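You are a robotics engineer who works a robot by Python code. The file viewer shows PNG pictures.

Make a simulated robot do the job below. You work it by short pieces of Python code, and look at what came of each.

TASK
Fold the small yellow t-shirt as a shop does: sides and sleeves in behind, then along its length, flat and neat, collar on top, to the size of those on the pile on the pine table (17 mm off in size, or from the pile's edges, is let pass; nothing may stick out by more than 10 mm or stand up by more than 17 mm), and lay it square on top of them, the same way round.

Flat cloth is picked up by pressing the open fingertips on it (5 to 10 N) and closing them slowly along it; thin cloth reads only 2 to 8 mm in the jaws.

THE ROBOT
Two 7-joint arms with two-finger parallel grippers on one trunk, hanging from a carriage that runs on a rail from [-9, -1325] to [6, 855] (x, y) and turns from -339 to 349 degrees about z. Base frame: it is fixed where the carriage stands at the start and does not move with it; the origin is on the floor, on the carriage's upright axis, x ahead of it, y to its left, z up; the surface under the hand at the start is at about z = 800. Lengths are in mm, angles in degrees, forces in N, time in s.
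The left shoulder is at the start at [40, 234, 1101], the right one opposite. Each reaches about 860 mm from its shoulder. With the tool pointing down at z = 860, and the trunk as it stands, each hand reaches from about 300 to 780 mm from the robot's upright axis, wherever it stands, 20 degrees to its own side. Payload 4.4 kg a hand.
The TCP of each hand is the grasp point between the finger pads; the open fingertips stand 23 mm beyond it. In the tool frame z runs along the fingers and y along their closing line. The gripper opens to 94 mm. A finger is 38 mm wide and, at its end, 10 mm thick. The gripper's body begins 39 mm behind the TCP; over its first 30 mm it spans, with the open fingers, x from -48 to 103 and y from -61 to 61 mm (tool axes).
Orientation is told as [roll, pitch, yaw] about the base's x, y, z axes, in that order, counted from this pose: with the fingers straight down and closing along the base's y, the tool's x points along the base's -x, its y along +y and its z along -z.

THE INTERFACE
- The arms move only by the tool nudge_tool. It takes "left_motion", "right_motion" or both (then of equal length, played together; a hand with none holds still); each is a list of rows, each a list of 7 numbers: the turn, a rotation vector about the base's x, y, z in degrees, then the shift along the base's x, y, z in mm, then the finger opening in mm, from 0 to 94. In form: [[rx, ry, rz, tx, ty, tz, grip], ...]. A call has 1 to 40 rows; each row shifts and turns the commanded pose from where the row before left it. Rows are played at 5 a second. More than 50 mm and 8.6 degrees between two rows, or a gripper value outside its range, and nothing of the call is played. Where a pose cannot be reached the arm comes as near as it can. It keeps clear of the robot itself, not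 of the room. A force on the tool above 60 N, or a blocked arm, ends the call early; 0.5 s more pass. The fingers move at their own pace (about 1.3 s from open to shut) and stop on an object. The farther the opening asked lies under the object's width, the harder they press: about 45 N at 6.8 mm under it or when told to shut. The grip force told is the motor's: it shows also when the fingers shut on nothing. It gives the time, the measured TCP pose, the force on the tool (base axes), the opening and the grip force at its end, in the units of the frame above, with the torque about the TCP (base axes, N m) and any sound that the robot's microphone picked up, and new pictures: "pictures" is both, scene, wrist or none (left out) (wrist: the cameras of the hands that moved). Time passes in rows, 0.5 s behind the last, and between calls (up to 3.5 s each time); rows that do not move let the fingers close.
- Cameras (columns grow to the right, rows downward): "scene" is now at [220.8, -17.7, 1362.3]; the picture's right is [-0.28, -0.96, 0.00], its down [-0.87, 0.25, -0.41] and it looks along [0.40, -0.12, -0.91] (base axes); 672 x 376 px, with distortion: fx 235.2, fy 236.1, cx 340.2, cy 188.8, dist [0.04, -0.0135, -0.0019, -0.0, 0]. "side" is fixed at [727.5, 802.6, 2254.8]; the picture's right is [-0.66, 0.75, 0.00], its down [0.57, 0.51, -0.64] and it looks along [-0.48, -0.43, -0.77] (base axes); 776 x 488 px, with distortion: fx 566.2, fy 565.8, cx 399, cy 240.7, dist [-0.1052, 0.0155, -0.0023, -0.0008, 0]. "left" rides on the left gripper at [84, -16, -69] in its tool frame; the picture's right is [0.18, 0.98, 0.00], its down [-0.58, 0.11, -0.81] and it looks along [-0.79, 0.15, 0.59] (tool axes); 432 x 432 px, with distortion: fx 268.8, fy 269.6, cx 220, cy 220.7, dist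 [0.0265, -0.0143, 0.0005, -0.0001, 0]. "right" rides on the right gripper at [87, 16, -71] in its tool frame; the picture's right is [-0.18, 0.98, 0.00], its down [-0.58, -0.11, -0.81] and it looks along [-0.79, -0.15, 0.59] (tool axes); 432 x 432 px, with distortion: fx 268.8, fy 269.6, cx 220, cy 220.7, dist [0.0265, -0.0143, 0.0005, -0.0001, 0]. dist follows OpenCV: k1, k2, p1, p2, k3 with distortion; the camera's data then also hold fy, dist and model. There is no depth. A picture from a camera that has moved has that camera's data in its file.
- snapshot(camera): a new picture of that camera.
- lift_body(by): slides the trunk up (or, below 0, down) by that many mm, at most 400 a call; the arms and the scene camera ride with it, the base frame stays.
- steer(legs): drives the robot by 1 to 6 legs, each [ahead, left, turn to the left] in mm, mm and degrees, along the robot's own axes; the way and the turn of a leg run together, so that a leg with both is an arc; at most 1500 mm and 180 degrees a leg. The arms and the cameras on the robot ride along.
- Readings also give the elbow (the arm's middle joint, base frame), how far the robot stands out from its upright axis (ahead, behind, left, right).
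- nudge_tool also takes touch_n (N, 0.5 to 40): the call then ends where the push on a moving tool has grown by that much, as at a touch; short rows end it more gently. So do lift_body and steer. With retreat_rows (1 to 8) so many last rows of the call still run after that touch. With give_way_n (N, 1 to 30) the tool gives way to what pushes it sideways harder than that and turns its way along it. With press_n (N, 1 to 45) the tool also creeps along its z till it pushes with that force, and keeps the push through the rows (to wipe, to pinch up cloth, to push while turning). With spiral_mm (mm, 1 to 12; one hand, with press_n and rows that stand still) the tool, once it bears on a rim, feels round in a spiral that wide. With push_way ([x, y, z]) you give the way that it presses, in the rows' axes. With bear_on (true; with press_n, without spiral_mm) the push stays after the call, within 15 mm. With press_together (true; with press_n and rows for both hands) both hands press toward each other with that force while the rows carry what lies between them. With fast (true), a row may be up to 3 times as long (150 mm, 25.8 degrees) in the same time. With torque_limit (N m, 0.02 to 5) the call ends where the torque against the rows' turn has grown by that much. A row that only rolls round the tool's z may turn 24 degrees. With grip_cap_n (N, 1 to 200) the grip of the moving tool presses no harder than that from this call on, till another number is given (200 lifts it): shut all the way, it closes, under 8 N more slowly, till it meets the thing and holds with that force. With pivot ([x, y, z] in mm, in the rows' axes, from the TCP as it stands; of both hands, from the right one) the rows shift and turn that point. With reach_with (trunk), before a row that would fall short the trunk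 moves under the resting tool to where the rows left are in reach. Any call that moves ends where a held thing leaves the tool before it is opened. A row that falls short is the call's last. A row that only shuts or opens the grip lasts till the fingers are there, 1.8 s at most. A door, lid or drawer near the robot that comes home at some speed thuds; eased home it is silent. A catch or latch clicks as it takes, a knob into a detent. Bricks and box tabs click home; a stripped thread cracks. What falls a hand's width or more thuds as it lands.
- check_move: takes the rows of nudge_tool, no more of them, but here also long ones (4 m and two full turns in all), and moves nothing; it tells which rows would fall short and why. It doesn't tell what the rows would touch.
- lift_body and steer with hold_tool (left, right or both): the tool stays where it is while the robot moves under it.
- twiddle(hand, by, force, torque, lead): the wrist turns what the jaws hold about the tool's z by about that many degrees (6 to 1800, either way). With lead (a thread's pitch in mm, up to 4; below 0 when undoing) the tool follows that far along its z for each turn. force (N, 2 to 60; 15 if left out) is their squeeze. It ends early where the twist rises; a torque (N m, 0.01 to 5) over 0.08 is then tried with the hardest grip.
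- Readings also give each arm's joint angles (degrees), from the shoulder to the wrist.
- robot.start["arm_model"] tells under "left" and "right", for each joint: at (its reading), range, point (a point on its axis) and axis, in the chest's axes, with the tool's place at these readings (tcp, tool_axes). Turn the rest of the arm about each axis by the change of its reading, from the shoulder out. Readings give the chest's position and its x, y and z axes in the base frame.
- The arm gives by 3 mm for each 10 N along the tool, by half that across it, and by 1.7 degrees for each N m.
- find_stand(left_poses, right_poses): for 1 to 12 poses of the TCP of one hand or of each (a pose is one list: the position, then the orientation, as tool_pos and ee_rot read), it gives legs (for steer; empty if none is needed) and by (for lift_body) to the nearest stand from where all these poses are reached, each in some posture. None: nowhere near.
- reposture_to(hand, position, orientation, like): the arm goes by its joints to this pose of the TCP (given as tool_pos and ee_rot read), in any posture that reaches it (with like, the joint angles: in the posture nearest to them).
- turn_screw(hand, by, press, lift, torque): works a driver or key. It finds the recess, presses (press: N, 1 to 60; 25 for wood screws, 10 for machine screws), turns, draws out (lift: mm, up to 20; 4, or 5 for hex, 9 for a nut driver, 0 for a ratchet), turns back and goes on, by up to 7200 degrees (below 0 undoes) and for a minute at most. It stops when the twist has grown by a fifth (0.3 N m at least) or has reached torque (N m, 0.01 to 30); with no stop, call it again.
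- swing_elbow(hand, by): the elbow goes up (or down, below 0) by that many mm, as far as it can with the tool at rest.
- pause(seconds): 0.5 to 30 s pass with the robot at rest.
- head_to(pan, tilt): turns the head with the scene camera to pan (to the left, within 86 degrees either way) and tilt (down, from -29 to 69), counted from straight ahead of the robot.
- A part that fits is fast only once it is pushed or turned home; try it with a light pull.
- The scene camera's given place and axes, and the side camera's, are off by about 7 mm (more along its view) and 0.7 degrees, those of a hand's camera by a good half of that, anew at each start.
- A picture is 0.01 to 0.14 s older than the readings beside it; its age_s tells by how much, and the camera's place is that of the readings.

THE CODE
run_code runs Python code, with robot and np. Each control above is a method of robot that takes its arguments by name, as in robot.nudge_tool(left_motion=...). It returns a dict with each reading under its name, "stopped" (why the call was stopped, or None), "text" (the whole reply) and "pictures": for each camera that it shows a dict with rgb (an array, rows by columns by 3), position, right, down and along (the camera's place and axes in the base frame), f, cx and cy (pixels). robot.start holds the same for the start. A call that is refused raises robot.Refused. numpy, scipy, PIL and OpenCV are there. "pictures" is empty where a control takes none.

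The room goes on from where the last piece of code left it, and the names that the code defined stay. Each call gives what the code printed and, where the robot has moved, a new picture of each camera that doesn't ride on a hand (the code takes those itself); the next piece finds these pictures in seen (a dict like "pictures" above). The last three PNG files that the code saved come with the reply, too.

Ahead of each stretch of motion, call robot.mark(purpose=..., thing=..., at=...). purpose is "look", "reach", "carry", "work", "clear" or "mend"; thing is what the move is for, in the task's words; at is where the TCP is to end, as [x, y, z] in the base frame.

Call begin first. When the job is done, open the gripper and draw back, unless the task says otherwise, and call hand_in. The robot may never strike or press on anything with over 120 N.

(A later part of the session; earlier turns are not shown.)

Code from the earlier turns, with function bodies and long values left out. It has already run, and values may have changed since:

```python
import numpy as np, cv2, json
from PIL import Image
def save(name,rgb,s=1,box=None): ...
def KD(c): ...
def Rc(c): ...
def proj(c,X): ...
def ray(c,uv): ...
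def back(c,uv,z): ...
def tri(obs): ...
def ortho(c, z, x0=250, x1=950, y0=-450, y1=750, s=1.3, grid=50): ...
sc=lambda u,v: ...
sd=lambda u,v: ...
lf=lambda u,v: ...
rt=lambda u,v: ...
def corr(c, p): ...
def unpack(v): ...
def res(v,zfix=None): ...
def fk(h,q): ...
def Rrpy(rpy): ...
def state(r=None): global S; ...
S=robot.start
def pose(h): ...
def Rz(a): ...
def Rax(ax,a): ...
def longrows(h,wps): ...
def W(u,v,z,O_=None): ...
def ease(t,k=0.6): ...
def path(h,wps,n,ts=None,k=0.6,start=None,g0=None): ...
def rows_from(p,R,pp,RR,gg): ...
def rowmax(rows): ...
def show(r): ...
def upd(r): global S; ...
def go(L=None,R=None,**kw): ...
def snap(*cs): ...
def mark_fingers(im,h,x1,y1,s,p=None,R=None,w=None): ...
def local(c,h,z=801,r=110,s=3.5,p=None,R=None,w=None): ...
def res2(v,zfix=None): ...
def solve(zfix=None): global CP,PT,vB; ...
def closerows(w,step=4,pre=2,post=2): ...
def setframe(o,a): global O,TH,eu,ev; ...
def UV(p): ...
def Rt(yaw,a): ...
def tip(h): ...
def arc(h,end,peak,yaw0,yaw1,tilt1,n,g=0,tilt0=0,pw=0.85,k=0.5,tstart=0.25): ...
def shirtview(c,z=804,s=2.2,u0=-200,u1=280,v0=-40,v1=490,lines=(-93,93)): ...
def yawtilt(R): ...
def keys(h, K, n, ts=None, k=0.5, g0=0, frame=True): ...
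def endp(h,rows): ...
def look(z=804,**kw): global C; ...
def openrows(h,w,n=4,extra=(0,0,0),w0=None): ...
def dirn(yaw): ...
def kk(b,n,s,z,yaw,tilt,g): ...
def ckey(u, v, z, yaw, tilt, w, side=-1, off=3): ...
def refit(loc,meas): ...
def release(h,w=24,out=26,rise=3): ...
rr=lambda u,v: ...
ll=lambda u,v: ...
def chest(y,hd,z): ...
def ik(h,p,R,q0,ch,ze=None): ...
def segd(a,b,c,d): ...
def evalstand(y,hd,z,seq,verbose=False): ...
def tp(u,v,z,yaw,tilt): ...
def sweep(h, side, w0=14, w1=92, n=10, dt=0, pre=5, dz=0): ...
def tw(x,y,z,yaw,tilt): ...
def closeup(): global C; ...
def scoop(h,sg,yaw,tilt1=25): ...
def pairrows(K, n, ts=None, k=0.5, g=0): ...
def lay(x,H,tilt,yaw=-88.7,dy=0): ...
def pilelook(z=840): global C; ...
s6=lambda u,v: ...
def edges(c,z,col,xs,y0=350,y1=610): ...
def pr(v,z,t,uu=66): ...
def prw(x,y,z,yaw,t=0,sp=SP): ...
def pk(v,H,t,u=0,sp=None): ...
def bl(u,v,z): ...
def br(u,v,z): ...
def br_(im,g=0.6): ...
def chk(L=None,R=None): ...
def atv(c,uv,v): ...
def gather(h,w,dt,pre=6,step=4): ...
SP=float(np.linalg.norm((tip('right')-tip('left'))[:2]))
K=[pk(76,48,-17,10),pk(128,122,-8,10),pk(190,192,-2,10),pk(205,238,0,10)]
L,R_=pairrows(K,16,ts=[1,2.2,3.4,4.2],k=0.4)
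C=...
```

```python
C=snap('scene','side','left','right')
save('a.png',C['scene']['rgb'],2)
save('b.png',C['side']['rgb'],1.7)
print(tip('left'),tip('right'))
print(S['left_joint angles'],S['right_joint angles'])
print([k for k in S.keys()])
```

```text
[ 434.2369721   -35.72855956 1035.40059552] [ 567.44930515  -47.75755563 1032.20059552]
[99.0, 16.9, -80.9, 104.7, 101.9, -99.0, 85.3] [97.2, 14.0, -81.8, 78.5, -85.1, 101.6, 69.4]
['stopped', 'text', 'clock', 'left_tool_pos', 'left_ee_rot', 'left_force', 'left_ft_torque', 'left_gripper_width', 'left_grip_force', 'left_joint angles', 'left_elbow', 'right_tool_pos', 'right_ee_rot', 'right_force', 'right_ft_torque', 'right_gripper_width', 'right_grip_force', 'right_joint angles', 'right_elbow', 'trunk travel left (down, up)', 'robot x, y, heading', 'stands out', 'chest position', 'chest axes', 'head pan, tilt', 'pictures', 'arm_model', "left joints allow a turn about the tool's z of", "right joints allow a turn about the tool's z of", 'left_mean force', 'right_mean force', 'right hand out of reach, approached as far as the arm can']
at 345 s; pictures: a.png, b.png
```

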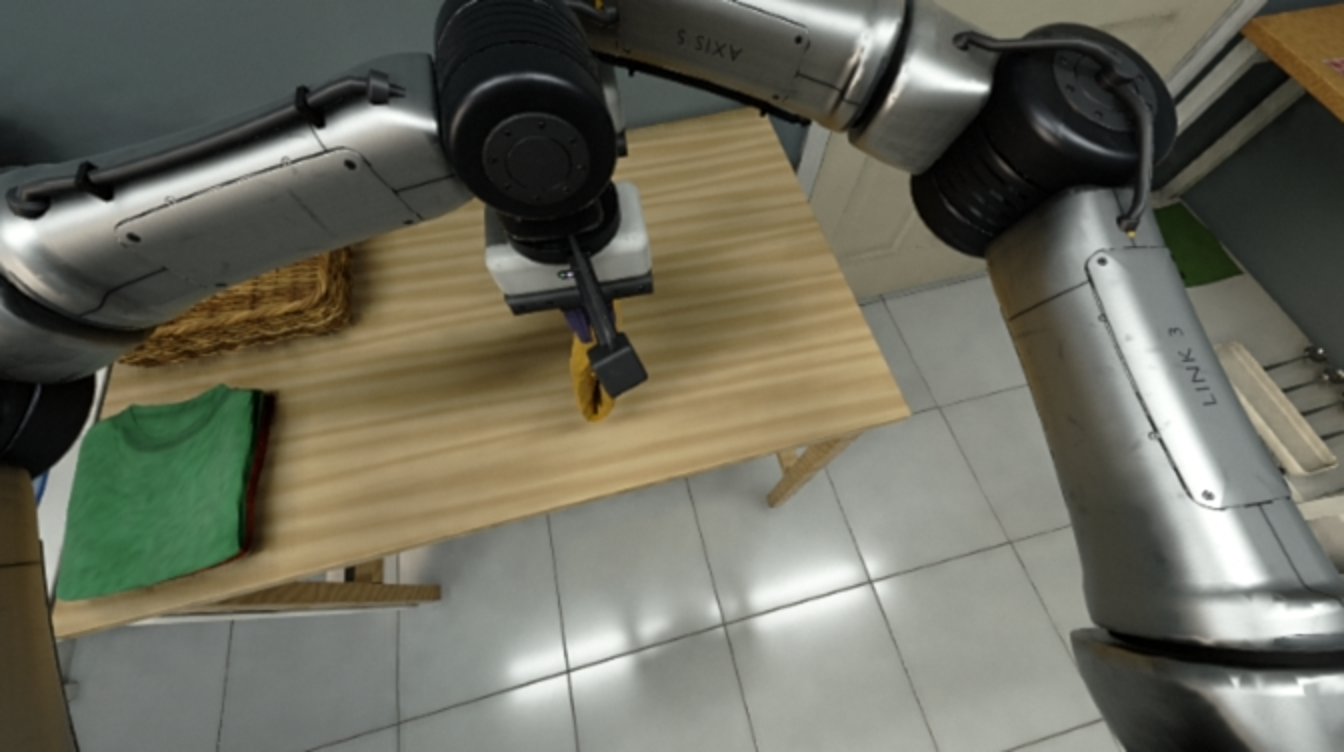

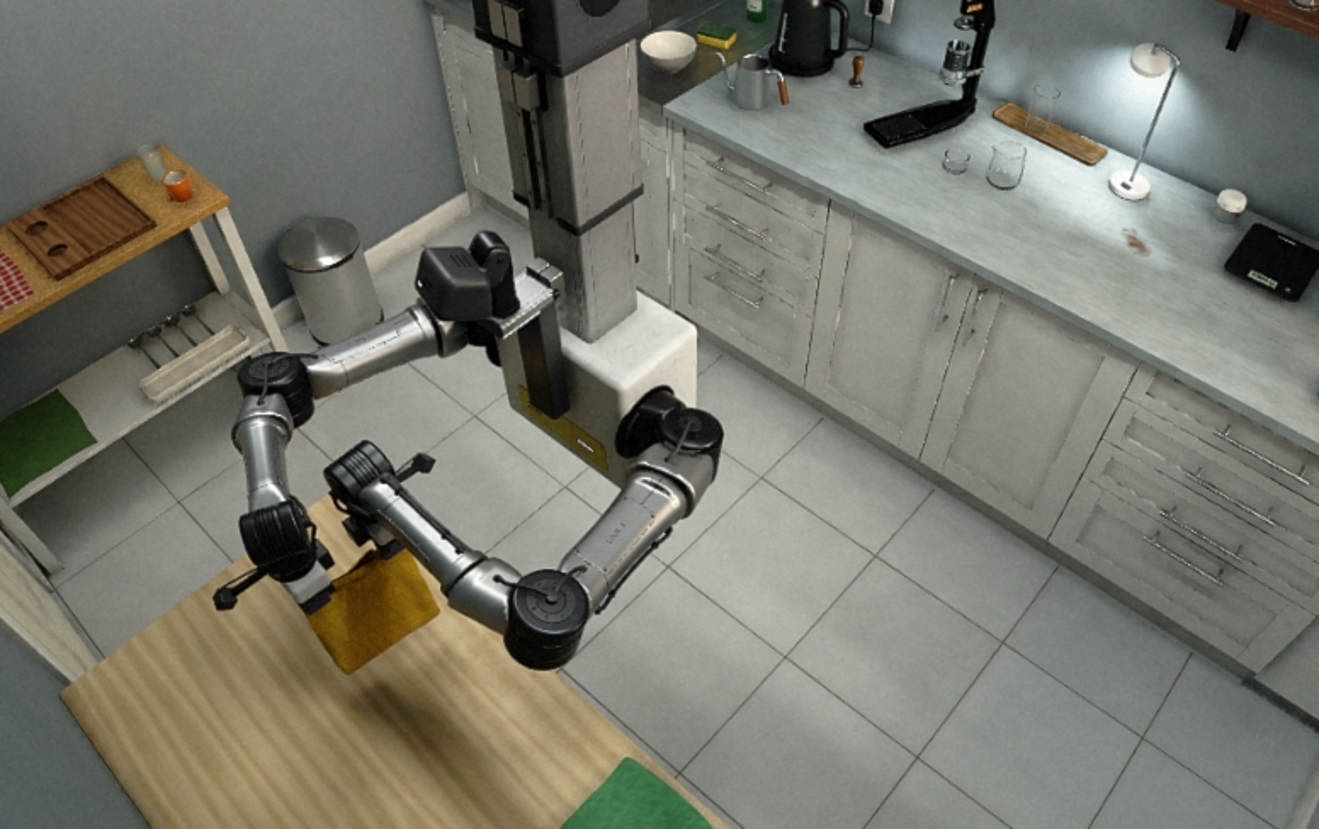

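```python
L,R=pairrows([(450,-90,1046,-40,0,SP),(405,-121,1050,-76.7,0,SP)],18)
print(chk(L,R))
seq=[prw(382,477,1050,-88.7,0),prw(382,477,1010,-88.7,0),prw(450,478,952,-88.7,10),prw(510,480,887,-88.7,22),prw(540,480,854,-88.7,30)]
for y,hd in((650,-12),(620,-10),(680,-14),(630,-14),(670,-10)):
    print(y,hd,evalstand(y,hd,1101,seq))
```

```text
L (np.float64(5.1), np.float64(5.0))
R (np.float64(5.1), np.float64(14.8))
every row is in reach
True
650 -12 [  0.  136.   16.9]
620 -10 [  0.  136.   13.9]
680 -14 [  0.  136.   16.1]
630 -14 [  0. 136.  17.]
670 -10 [  0.  136.   16.7]
at 345 s; pictures: scene, side
```

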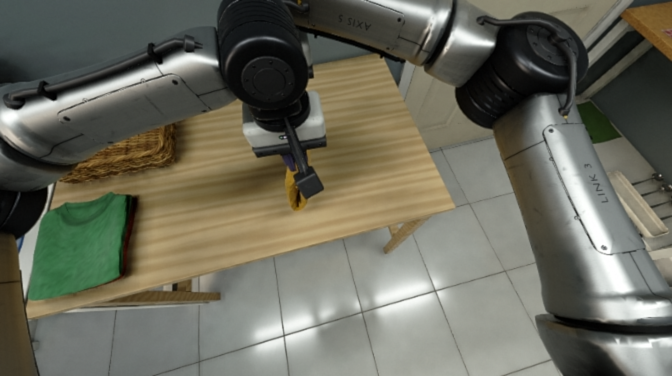

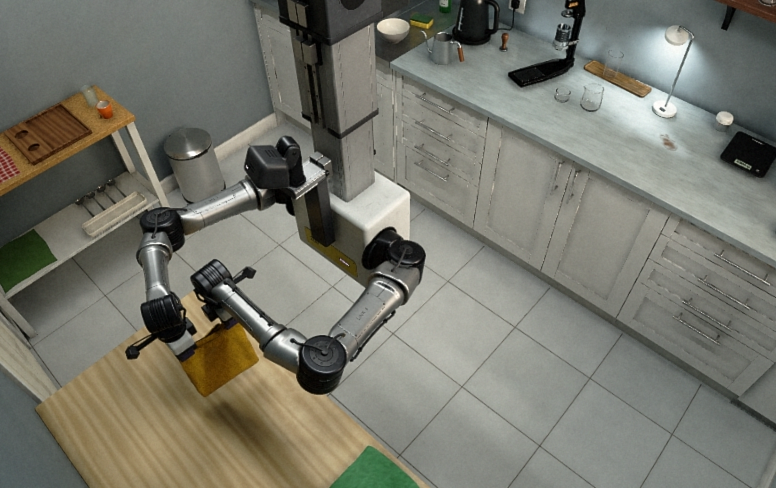

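```python
robot.mark(purpose="carry",thing="folded yellow t-shirt to the pile",at=[382,544,1073])
r=go(L,R)
print(tip('left'),tip('right'))
if r['stopped'] is None and float(S['left_gripper_width'])>3 and float(S['right_gripper_width'])>3:
    r=robot.steer(legs=[[-70,677,-12]]); upd(r); show(r)
    print(S['robot x, y, heading'],S['chest position'],tip('left'),tip('right'))
```

```text
stopped: None t 348.6
left [389.6, -56.3, 1072.7] [0.0, -0.2, -75.5] F [0.0, -1.4, -0.9] w 7.4 gf 15.6 q [100.6, 13.9, -78.9, 109.6, 104.3, -99.0, 22.2] elb [403.0, 265.0, 1175.0]
right [420.3, -186.0, 1073.2] [0.0, 0.3, 104.9] F [1.1, 0.9, 0.0] w 7.8 gf 37.1 q [105.5, 42.6, -85.2, 119.1, -72.5, 97.9, 153.5] elb [326.0, -494.0, 1183.0]
chest [-0.2, -29.8, 1101.0] [-1.0, -31.0, 0.0]
[ 389.62010175  -56.37772772 1049.70014012] [ 420.33096577 -186.11637793 1050.20031528]
stopped: None t 352.6
left [381.3, 555.3, 1072.4] [0.0, -0.2, -86.8] F [1.6, -2.3, -0.4] w 7.4 gf 16.2 q [100.6, 13.9, -78.9, 109.6, 104.3, -99.0, 22.3] elb [458.0, 868.0, 1175.0]
right [385.9, 422.2, 1072.8] [0.1, 0.3, 93.6] F [-0.3, -0.5, -0.2] w 7.4 gf 37.4 q [105.4, 42.6, -85.2, 119.1, -72.6, 97.9, 153.4] elb [233.0, 139.0, 1183.0]
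chest [4.4, 658.2, 1101.0] [8.5, 657.7, -11.4]
[8.5, 657.7, -11.4] [4.4, 658.2, 1101.0] [ 381.30448163  555.2198402  1049.40014012] [ 385.86749833  422.07729008 1049.80035031]
at 353 s; pictures: scene, side
```

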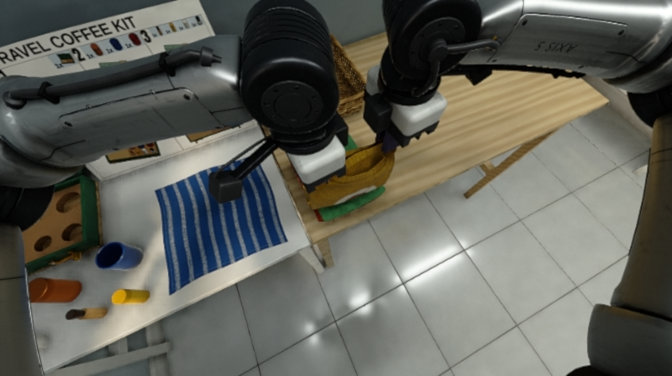

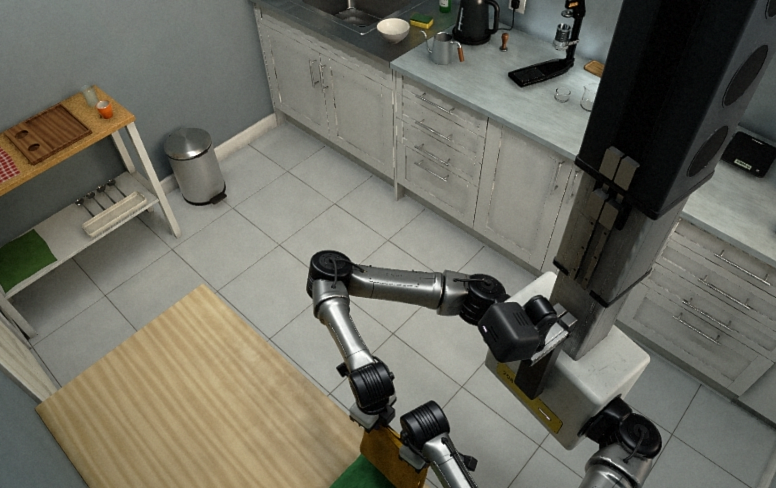

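```python
pilelook(836)
save('o1.png',C['scene']['rgb'],6,(260,100,440,250))
for c in C: print(c,np.round(C[c]['position']))
```

```text
[ 381.3  555.2 1049.4] [ 385.9  422.1 1049.8]
left [ 357.  648. 1148.]
right [ 375.  339. 1143.]
scene [ 219.  597. 1365.]
at 354 s; pictures: lr.png, o2.png, o1.png
```

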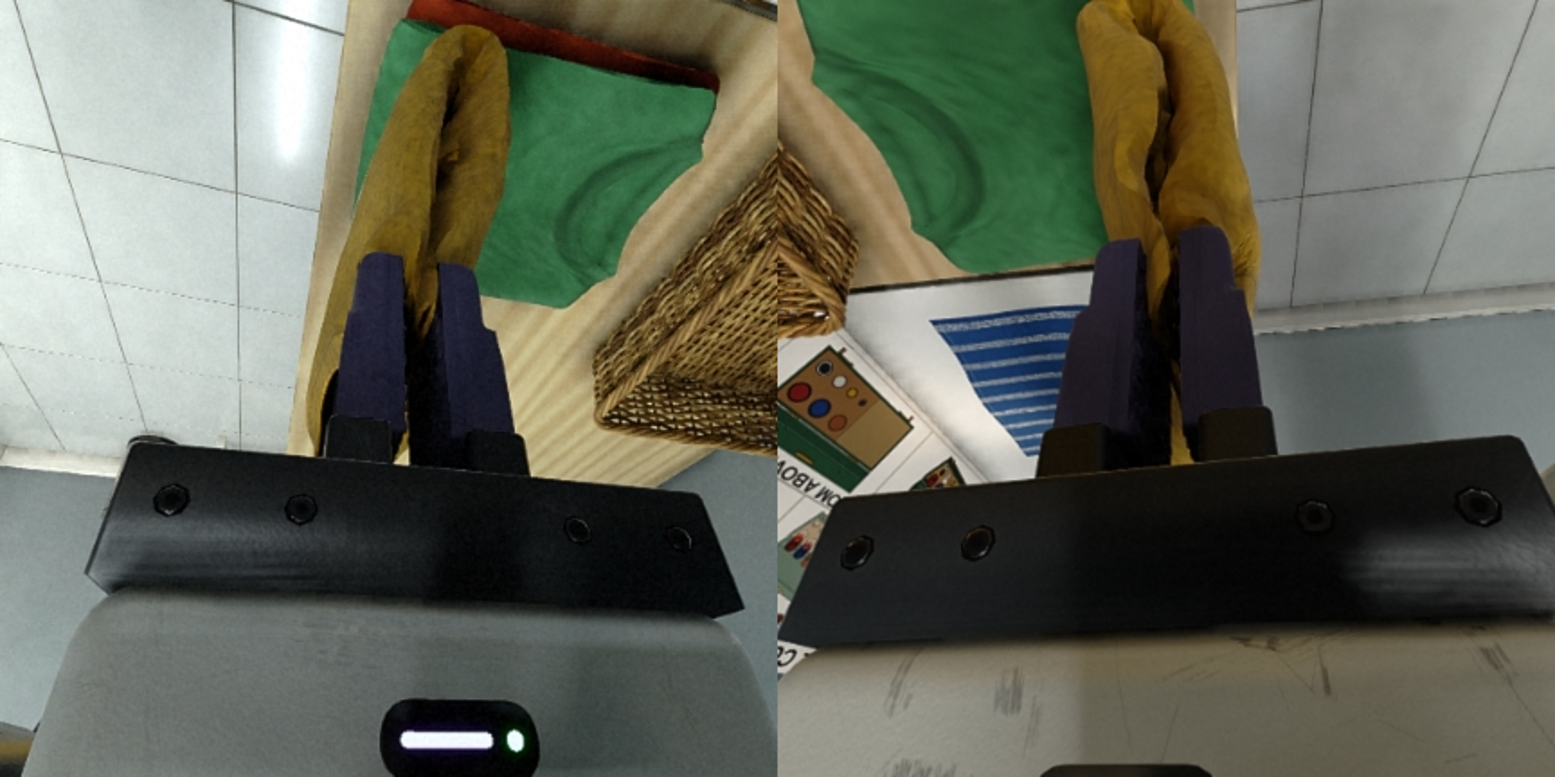

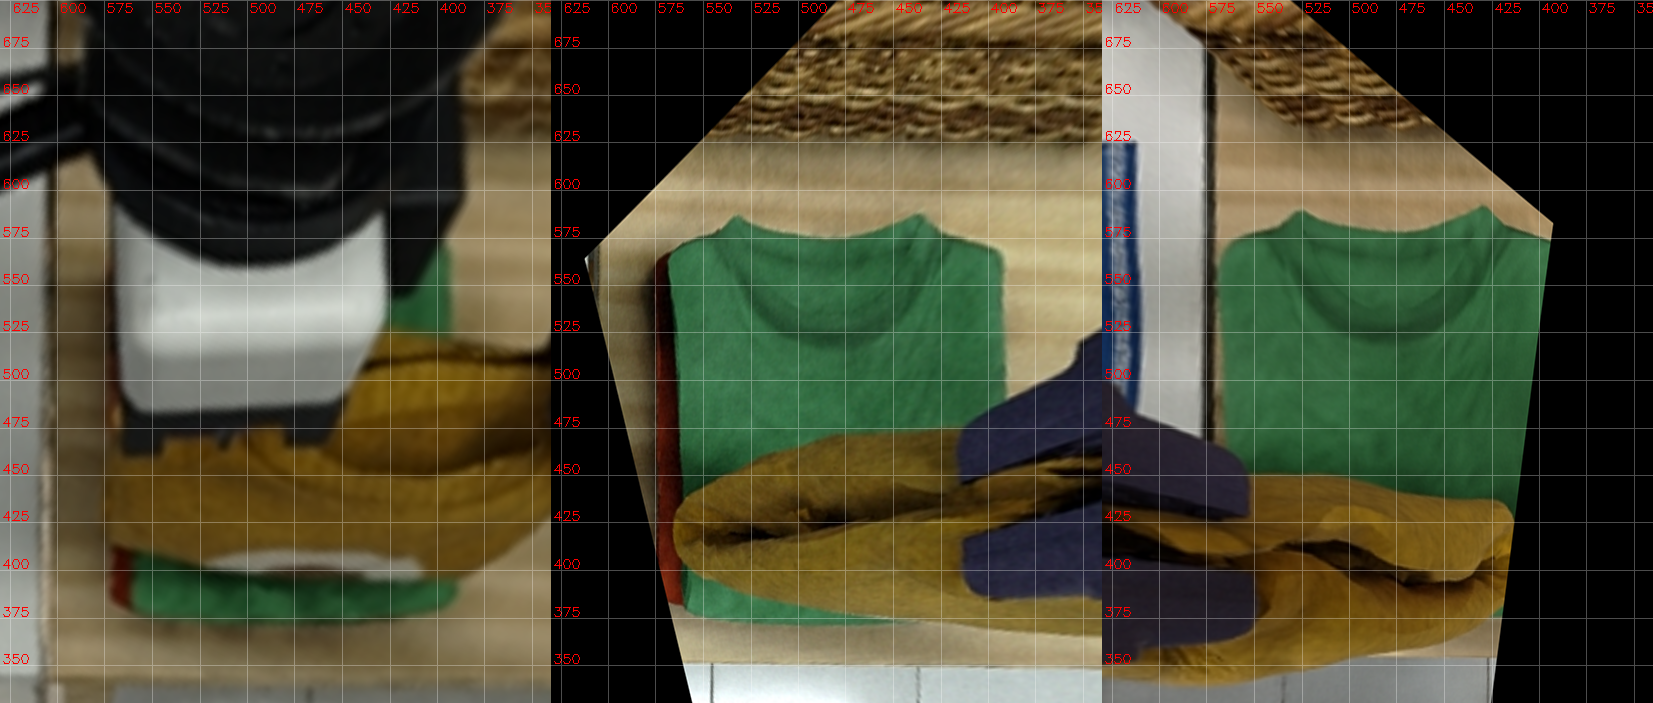

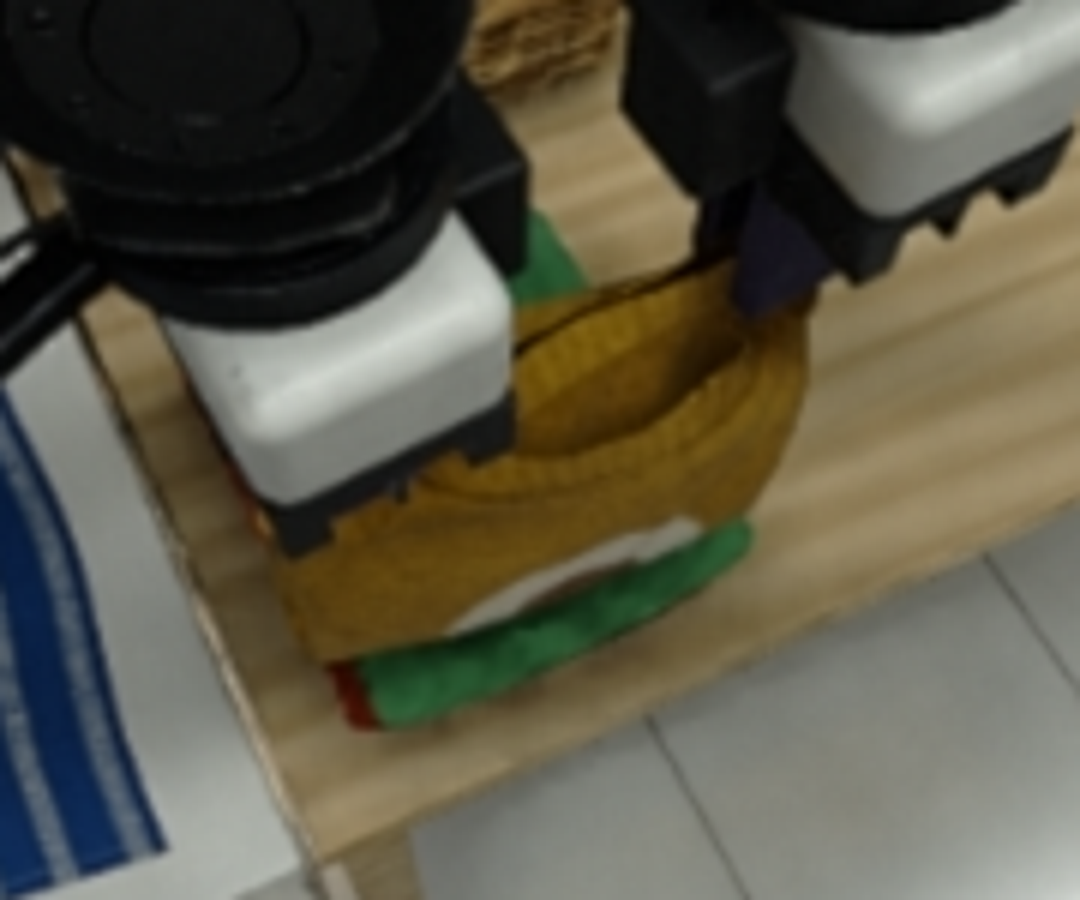

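```python
C0=C
C=snap('left','right','scene')
print(np.abs(C['left']['rgb'].astype(int)-C0['left']['rgb']).mean())
def sq(K): return [prw(*k[:5]) for k in K]
K=[lay(372,205,10),lay(368,186,22),lay(400,160,22),lay(450,118,24),lay(510,55,28),lay(540,22,32)]
print(evalstand(658,-11.4,1101,sq(K),True))
L,R=pairrows([lay(368,187,22)],7)
print(chk(L,R))
save('lr.png',np.hstack([C['left']['rgb'],C['right']['rgb']]),1.8)
```

```text
6.970759387860082
0.0 136 [109.  14. -91. 105. 118. -86.  13.] [ 114.   42. -100.  115.  -63.   94.  149.]
0.0 136 [106.  15. -95. 102. 127. -83.   7.] [ 110.   39. -102.  110.  -56.   99.  147.]
0.0 136 [104.  15. -98.  97. 125. -83.   1.] [ 107.   36. -103.  104.  -60.   98.  143.]
0.0 136 [ 101.   14. -103.   88.  125.  -84.   -9.] [ 102.   30. -105.   92.  -62.   98.  136.]
0.0 136 [  96.    9. -109.   70.  129.  -85.  -24.] [  96.   20. -110.   71.  -62.   98.  124.]
0.0 136 [  93.    4. -116.   56.  135.  -88.  -34.] [  93.   11. -117.   54.  -57.  100.  114.]
[  0.  136.   15.1]
L (np.float64(4.0), np.float64(6.4))
R (np.float64(4.0), np.float64(6.5))
every row is in reach
True
at 354 s; pictures: scene, side, lr.png
```

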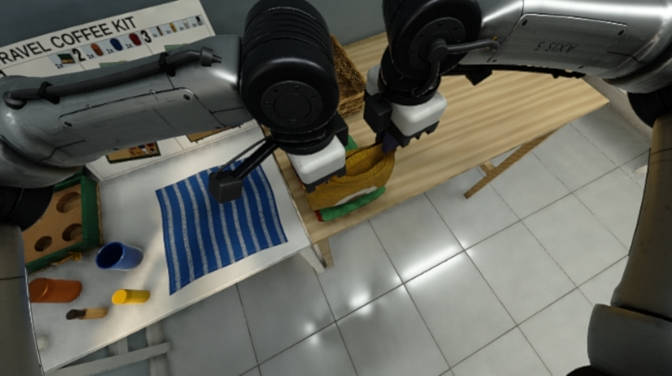

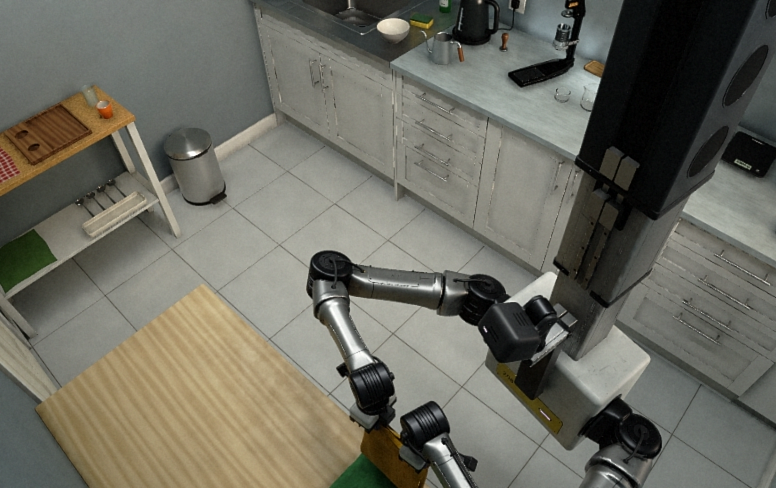

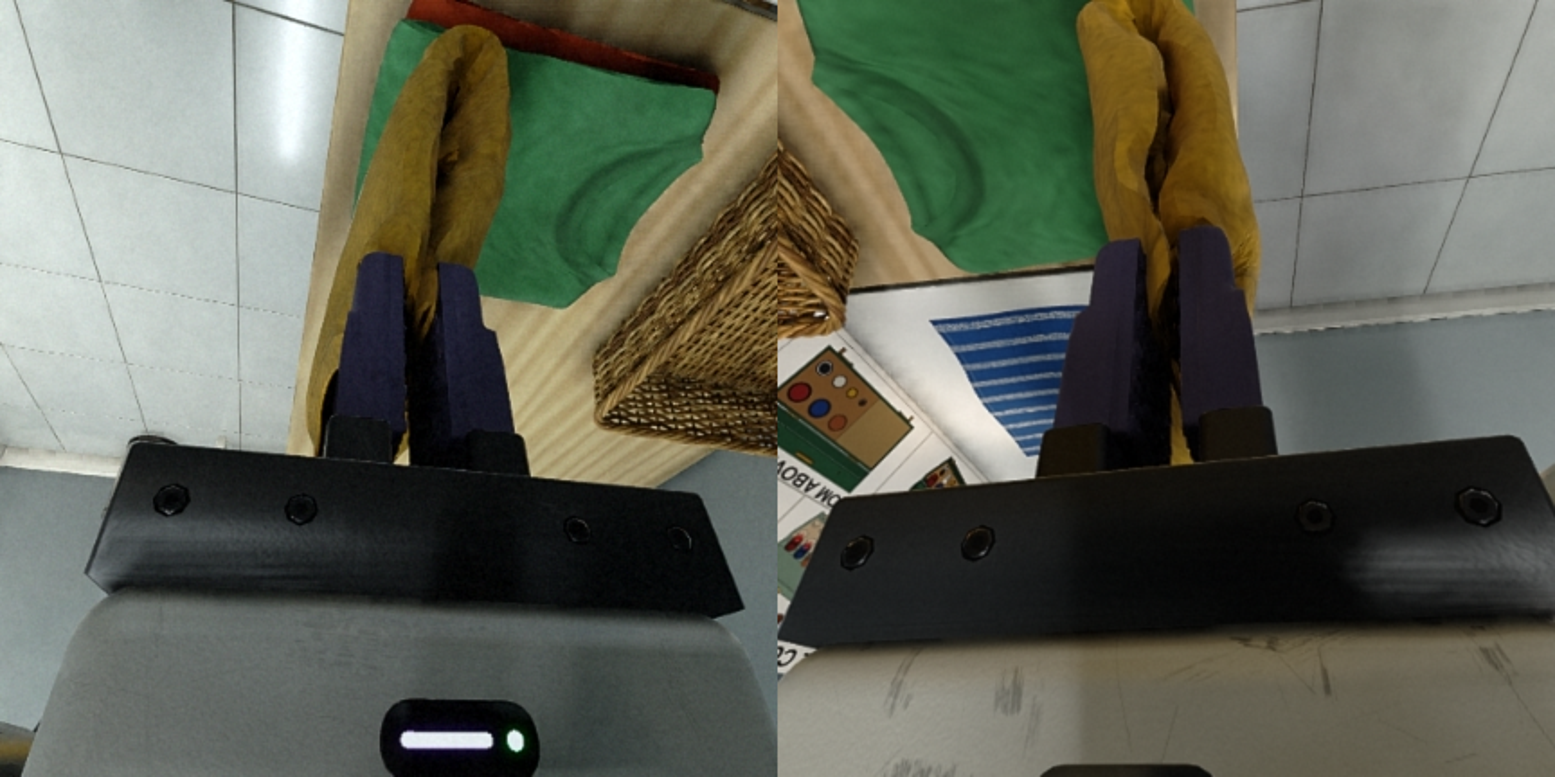

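```python
robot.mark(purpose="carry",thing="folded yellow t-shirt onto the pile",at=[549,547,874])
L,R=pairrows([lay(371,187,22)],7)
if chk(L,R):
    r=go(L,R)
    pilelook(840)
    save('o1.png',C['scene']['rgb'],6,(260,100,440,250))
```

```text
L (np.float64(4.0), np.float64(6.3))
R (np.float64(4.0), np.float64(6.4))
every row is in reach
stopped: None t 355.4
left [378.6, 544.0, 1040.4] [-21.9, 0.3, -87.3] F [2.6, 0.1, 1.0] w 7.4 gf 15.7 q [91.3, 13.3, -76.9, 101.7, 115.6, -97.4, 16.9] elb [465.0, 863.0, 1116.0]
right [381.7, 410.0, 1040.2] [21.8, -0.1, 93.2] F [0.7, 0.6, -1.7] w 7.4 gf 37.0 q [108.5, 39.7, -98.8, 110.4, -57.6, 100.4, 146.3] elb [244.0, 153.0, 1194.0]
chest [4.9, 658.7, 1100.9] [8.5, 658.1, -11.4]
[ 370.   543.7 1019.1] [ 373.2  409.6 1018.8]
at 356 s; pictures: scene, side, lr.png, o2.png, o1.png
```

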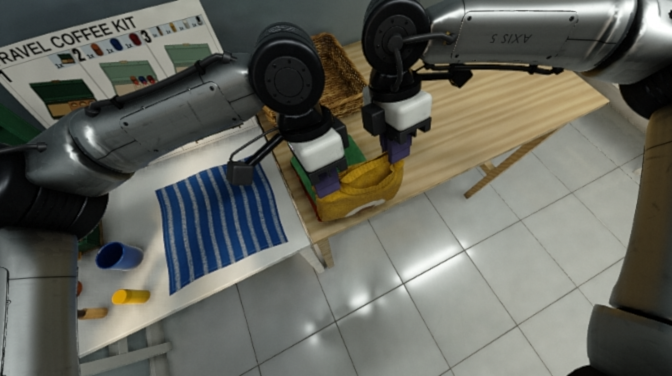

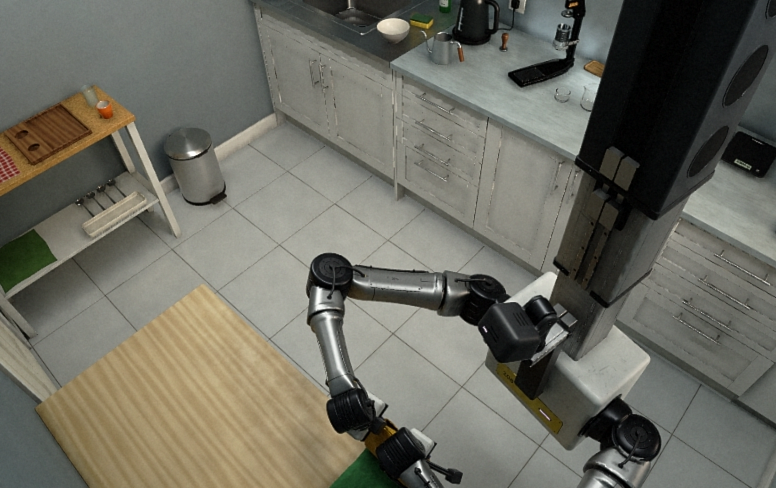

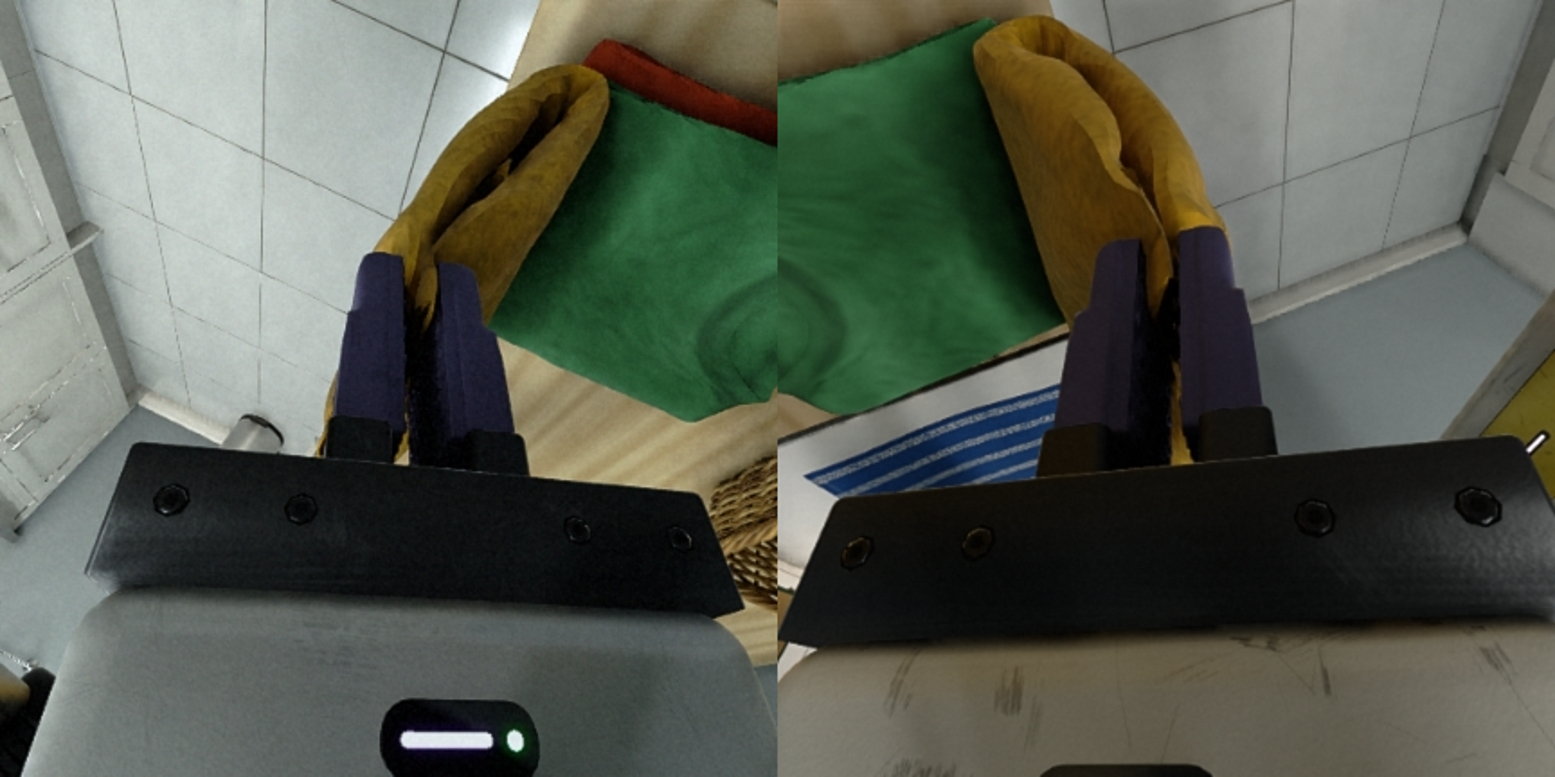

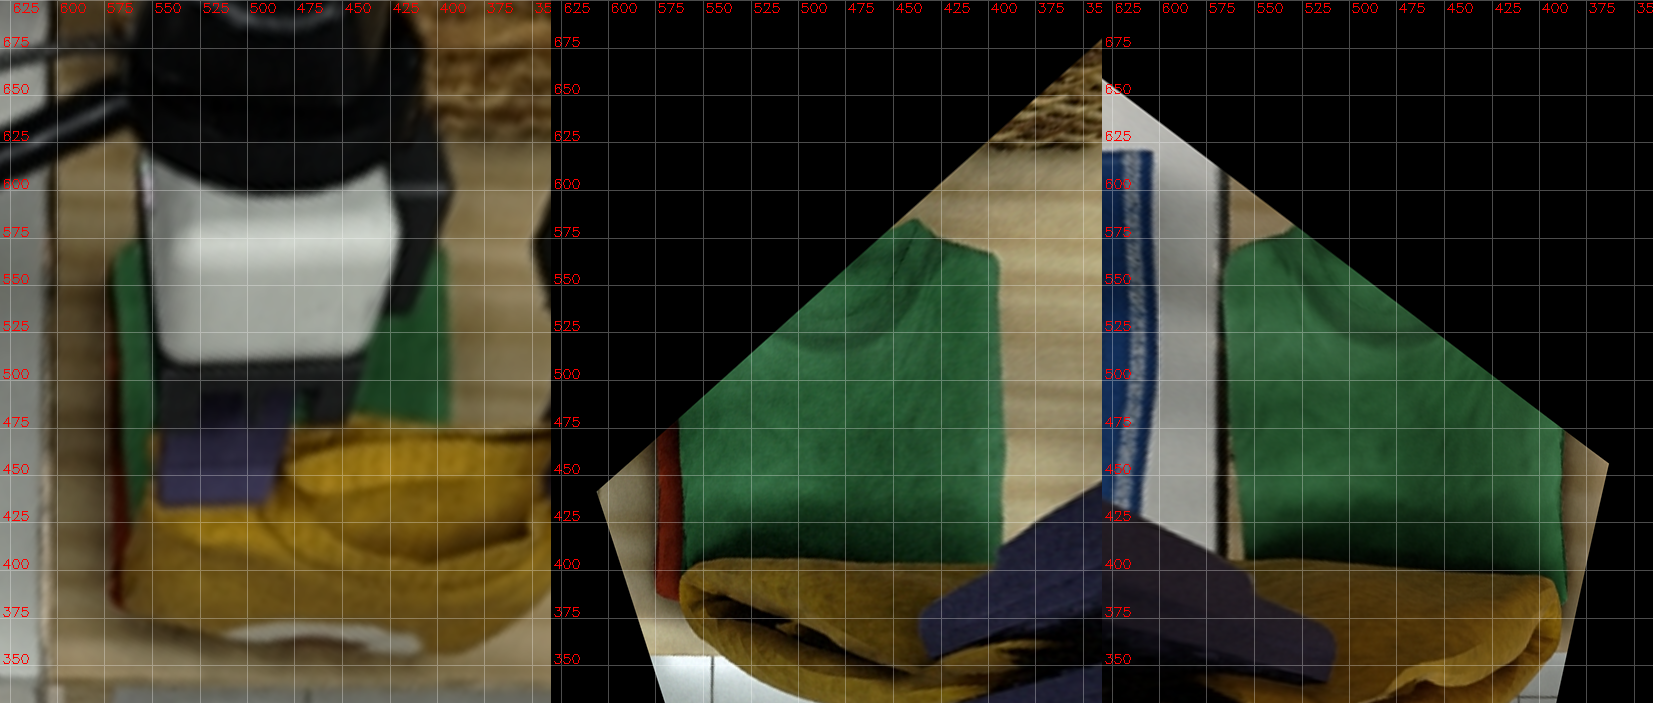

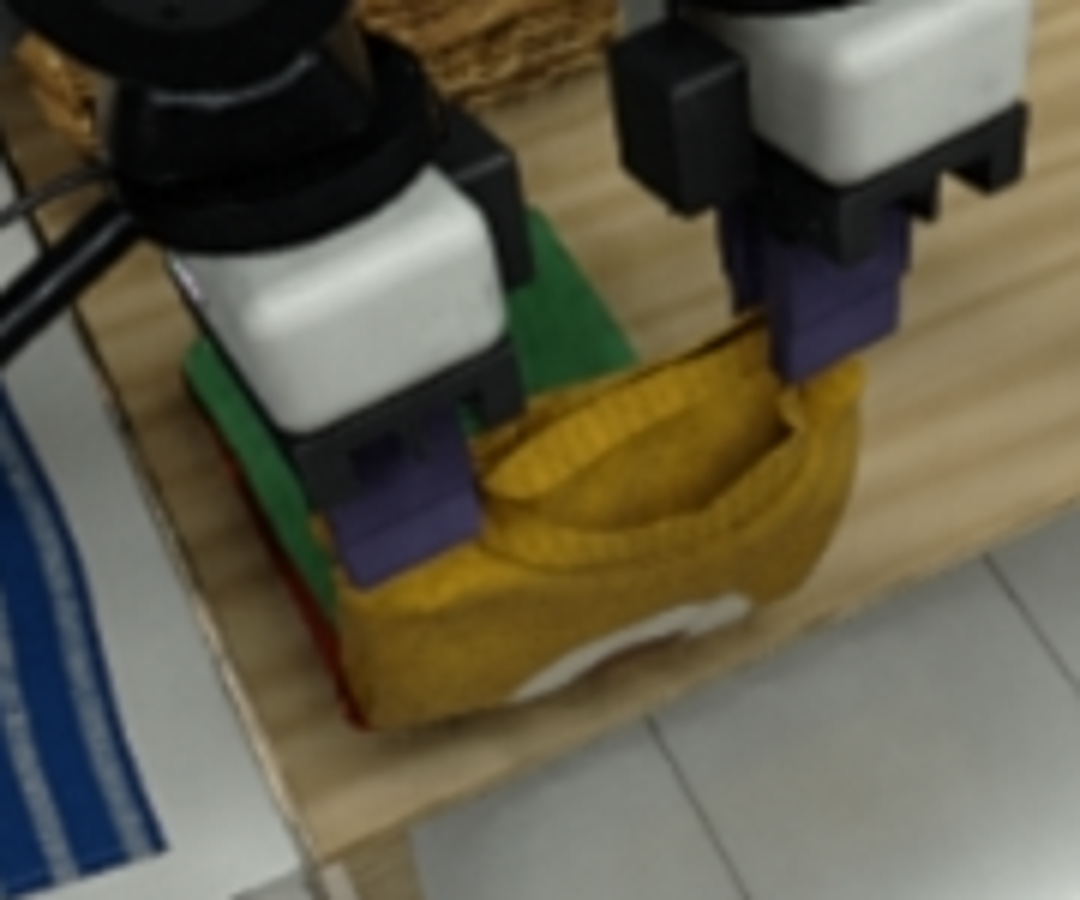

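```python
L,R=pairrows([lay(358,178,21),lay(366,168,20),lay(402,158,20),lay(440,130,22),lay(468,104,24)],20,ts=np.array([3.5,6,11,16,20.]),k=0.3)
if chk(L,R):
    r=go(L,R)
    pilelook(842)
    save('o1.png',C['scene']['rgb'],6,(260,100,440,250))
```

```text
L (np.float64(0.6), np.float64(11.2))
R (np.float64(0.6), np.float64(11.2))
every row is in reach
stopped: None t 360.6
left [475.7, 546.1, 957.0] [-24.0, -0.2, -87.6] F [-0.1, 0.2, 2.5] w 7.4 gf 15.9 q [84.5, 13.6, -81.3, 84.8, 108.1, -98.4, -2.6] elb [464.0, 865.0, 1070.0]
right [478.4, 412.2, 957.4] [23.8, 0.1, 93.1] F [0.3, 1.3, -2.5] w 7.4 gf 36.7 q [98.7, 29.2, -102.3, 88.7, -65.8, 99.6, 134.0] elb [300.0, 202.1, 1146.0]
chest [4.8, 658.6, 1100.6] [8.5, 658.1, -11.4]
[466.4 545.6 936. ] [469.1 411.7 936.4]
at 361 s; pictures: scene, side, lr.png, o2.png, o1.png
```

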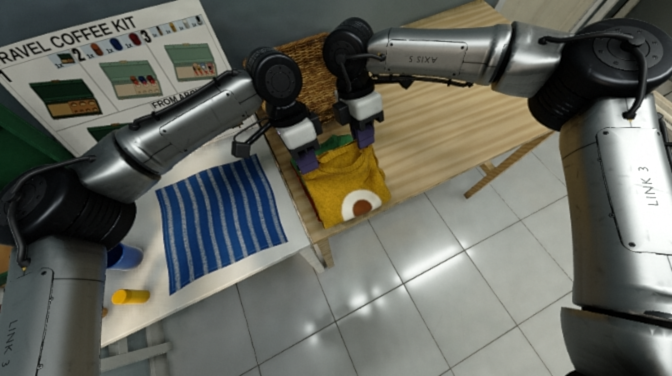

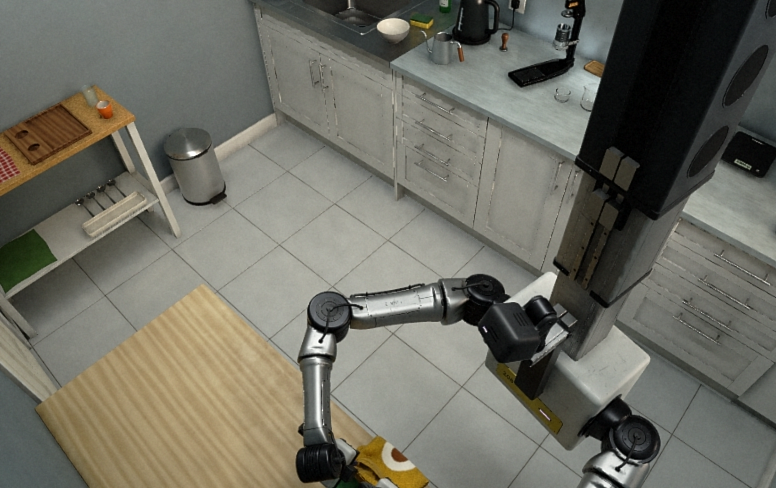

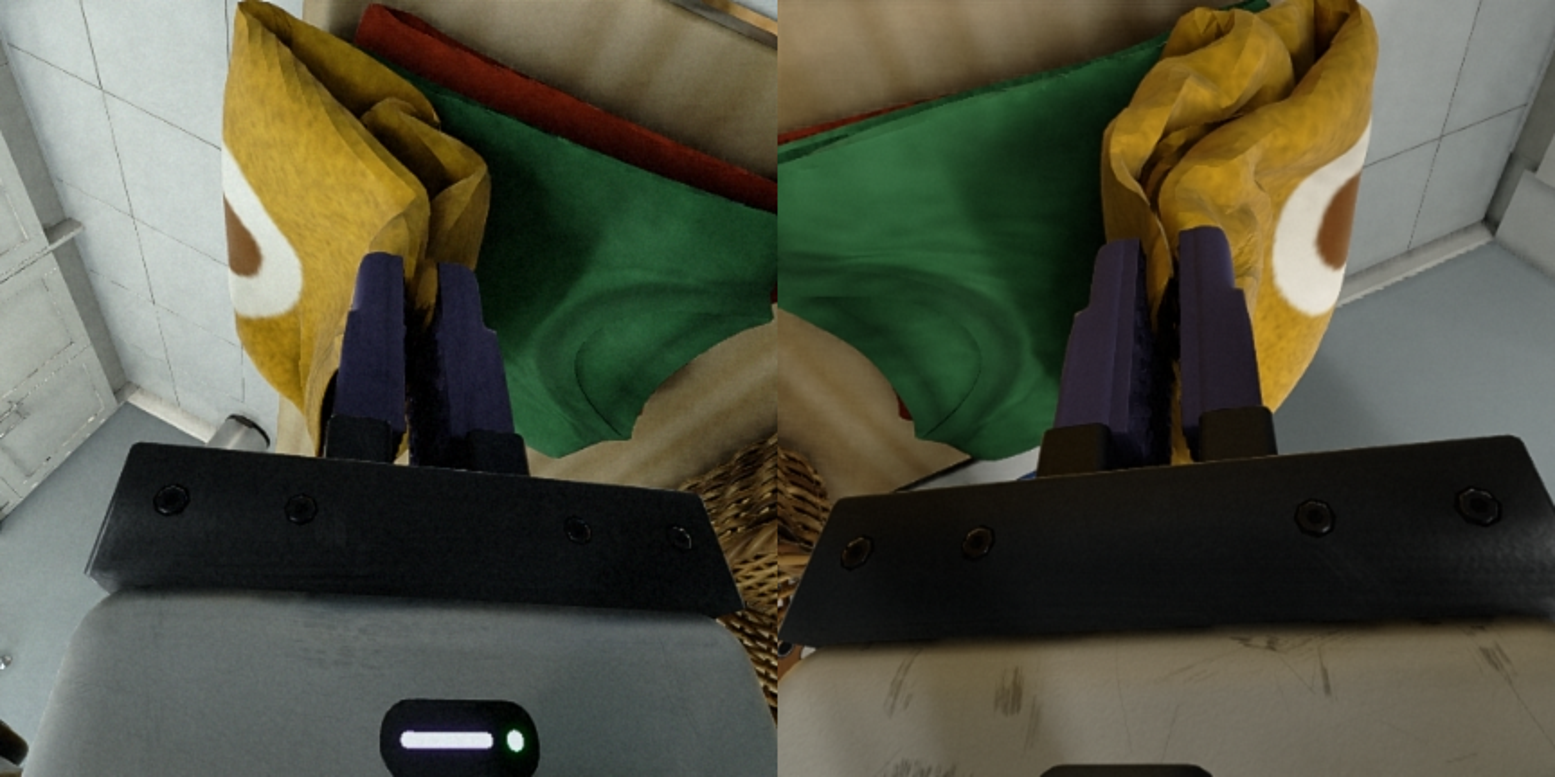

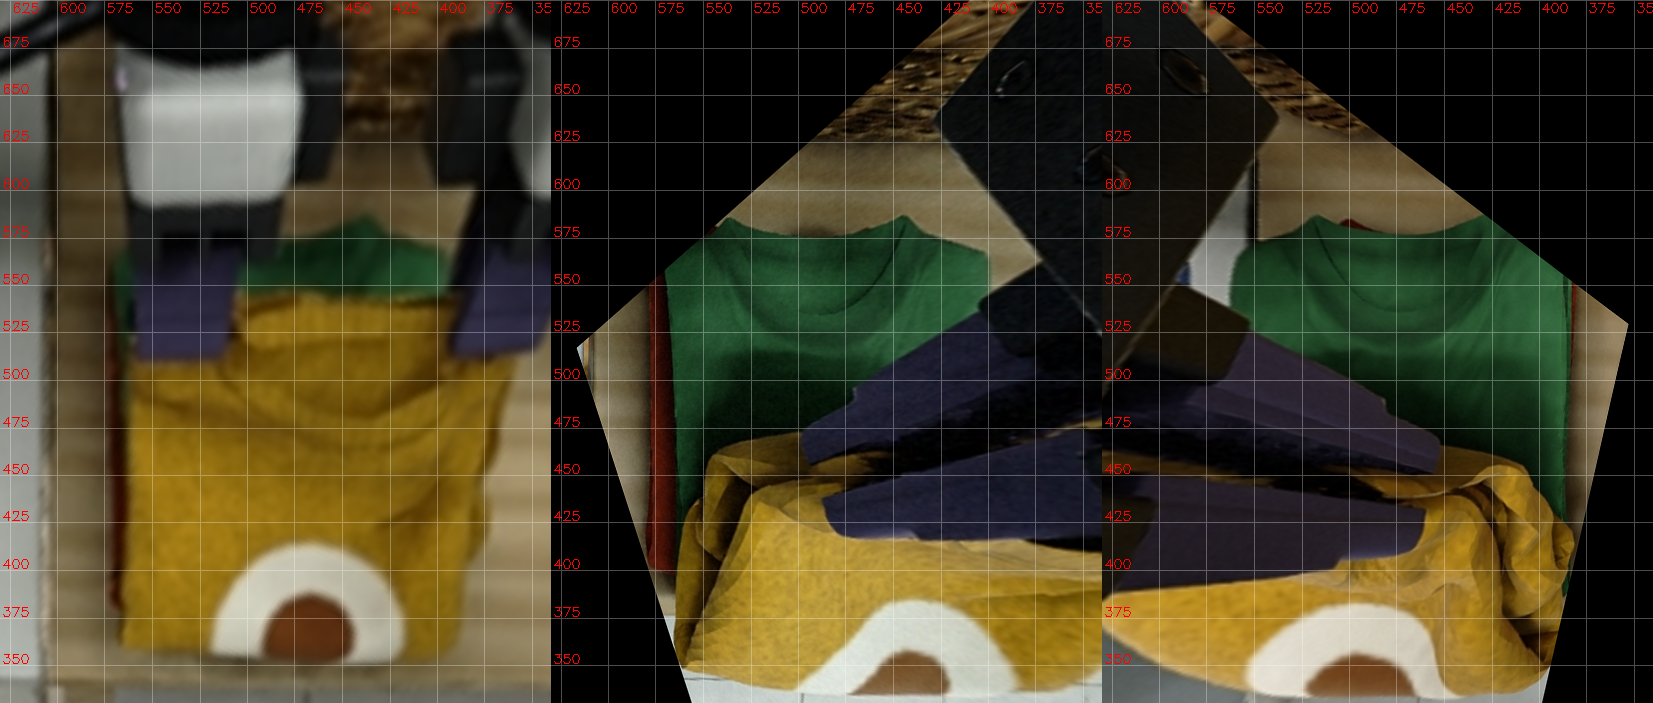

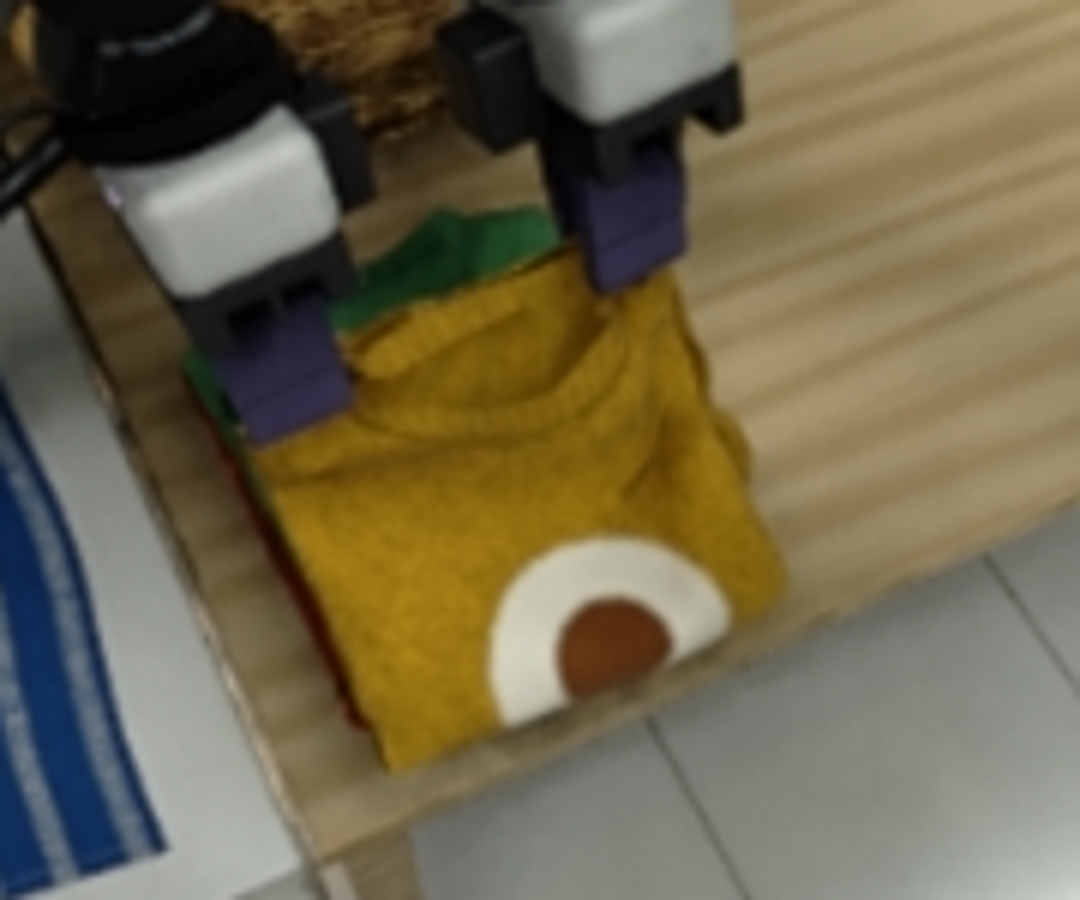

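```python
L,R=pairrows([lay(494,104,26)],7,k=0.3)
if chk(L,R):
    r=go(L,R)
    pilelook(845)
    save('o1.png',C['scene']['rgb'],6,(260,100,440,250))
```

```text
L (np.float64(0.4), np.float64(4.5))
R (np.float64(0.4), np.float64(4.5))
every row is in reach
stopped: None t 363.2
left [502.4, 546.9, 956.5] [-26.0, -0.1, -87.4] F [1.1, -1.8, 1.5] w 7.4 gf 15.3 q [84.3, 12.2, -80.8, 77.6, 108.8, -100.9, -7.6] elb [464.0, 856.0, 1069.0]
right [505.7, 412.9, 956.5] [26.2, 0.1, 93.1] F [0.1, 0.7, -1.8] w 7.4 gf 37.2 q [97.7, 25.1, -102.5, 79.6, -65.0, 102.8, 129.6] elb [316.0, 224.0, 1141.0]
chest [5.1, 658.7, 1100.6] [8.5, 658.1, -11.4]
[492.3 546.4 935.8] [495.6 412.3 935.9]
at 363 s; pictures: scene, side, lr.png, o2.png, o1.png
```

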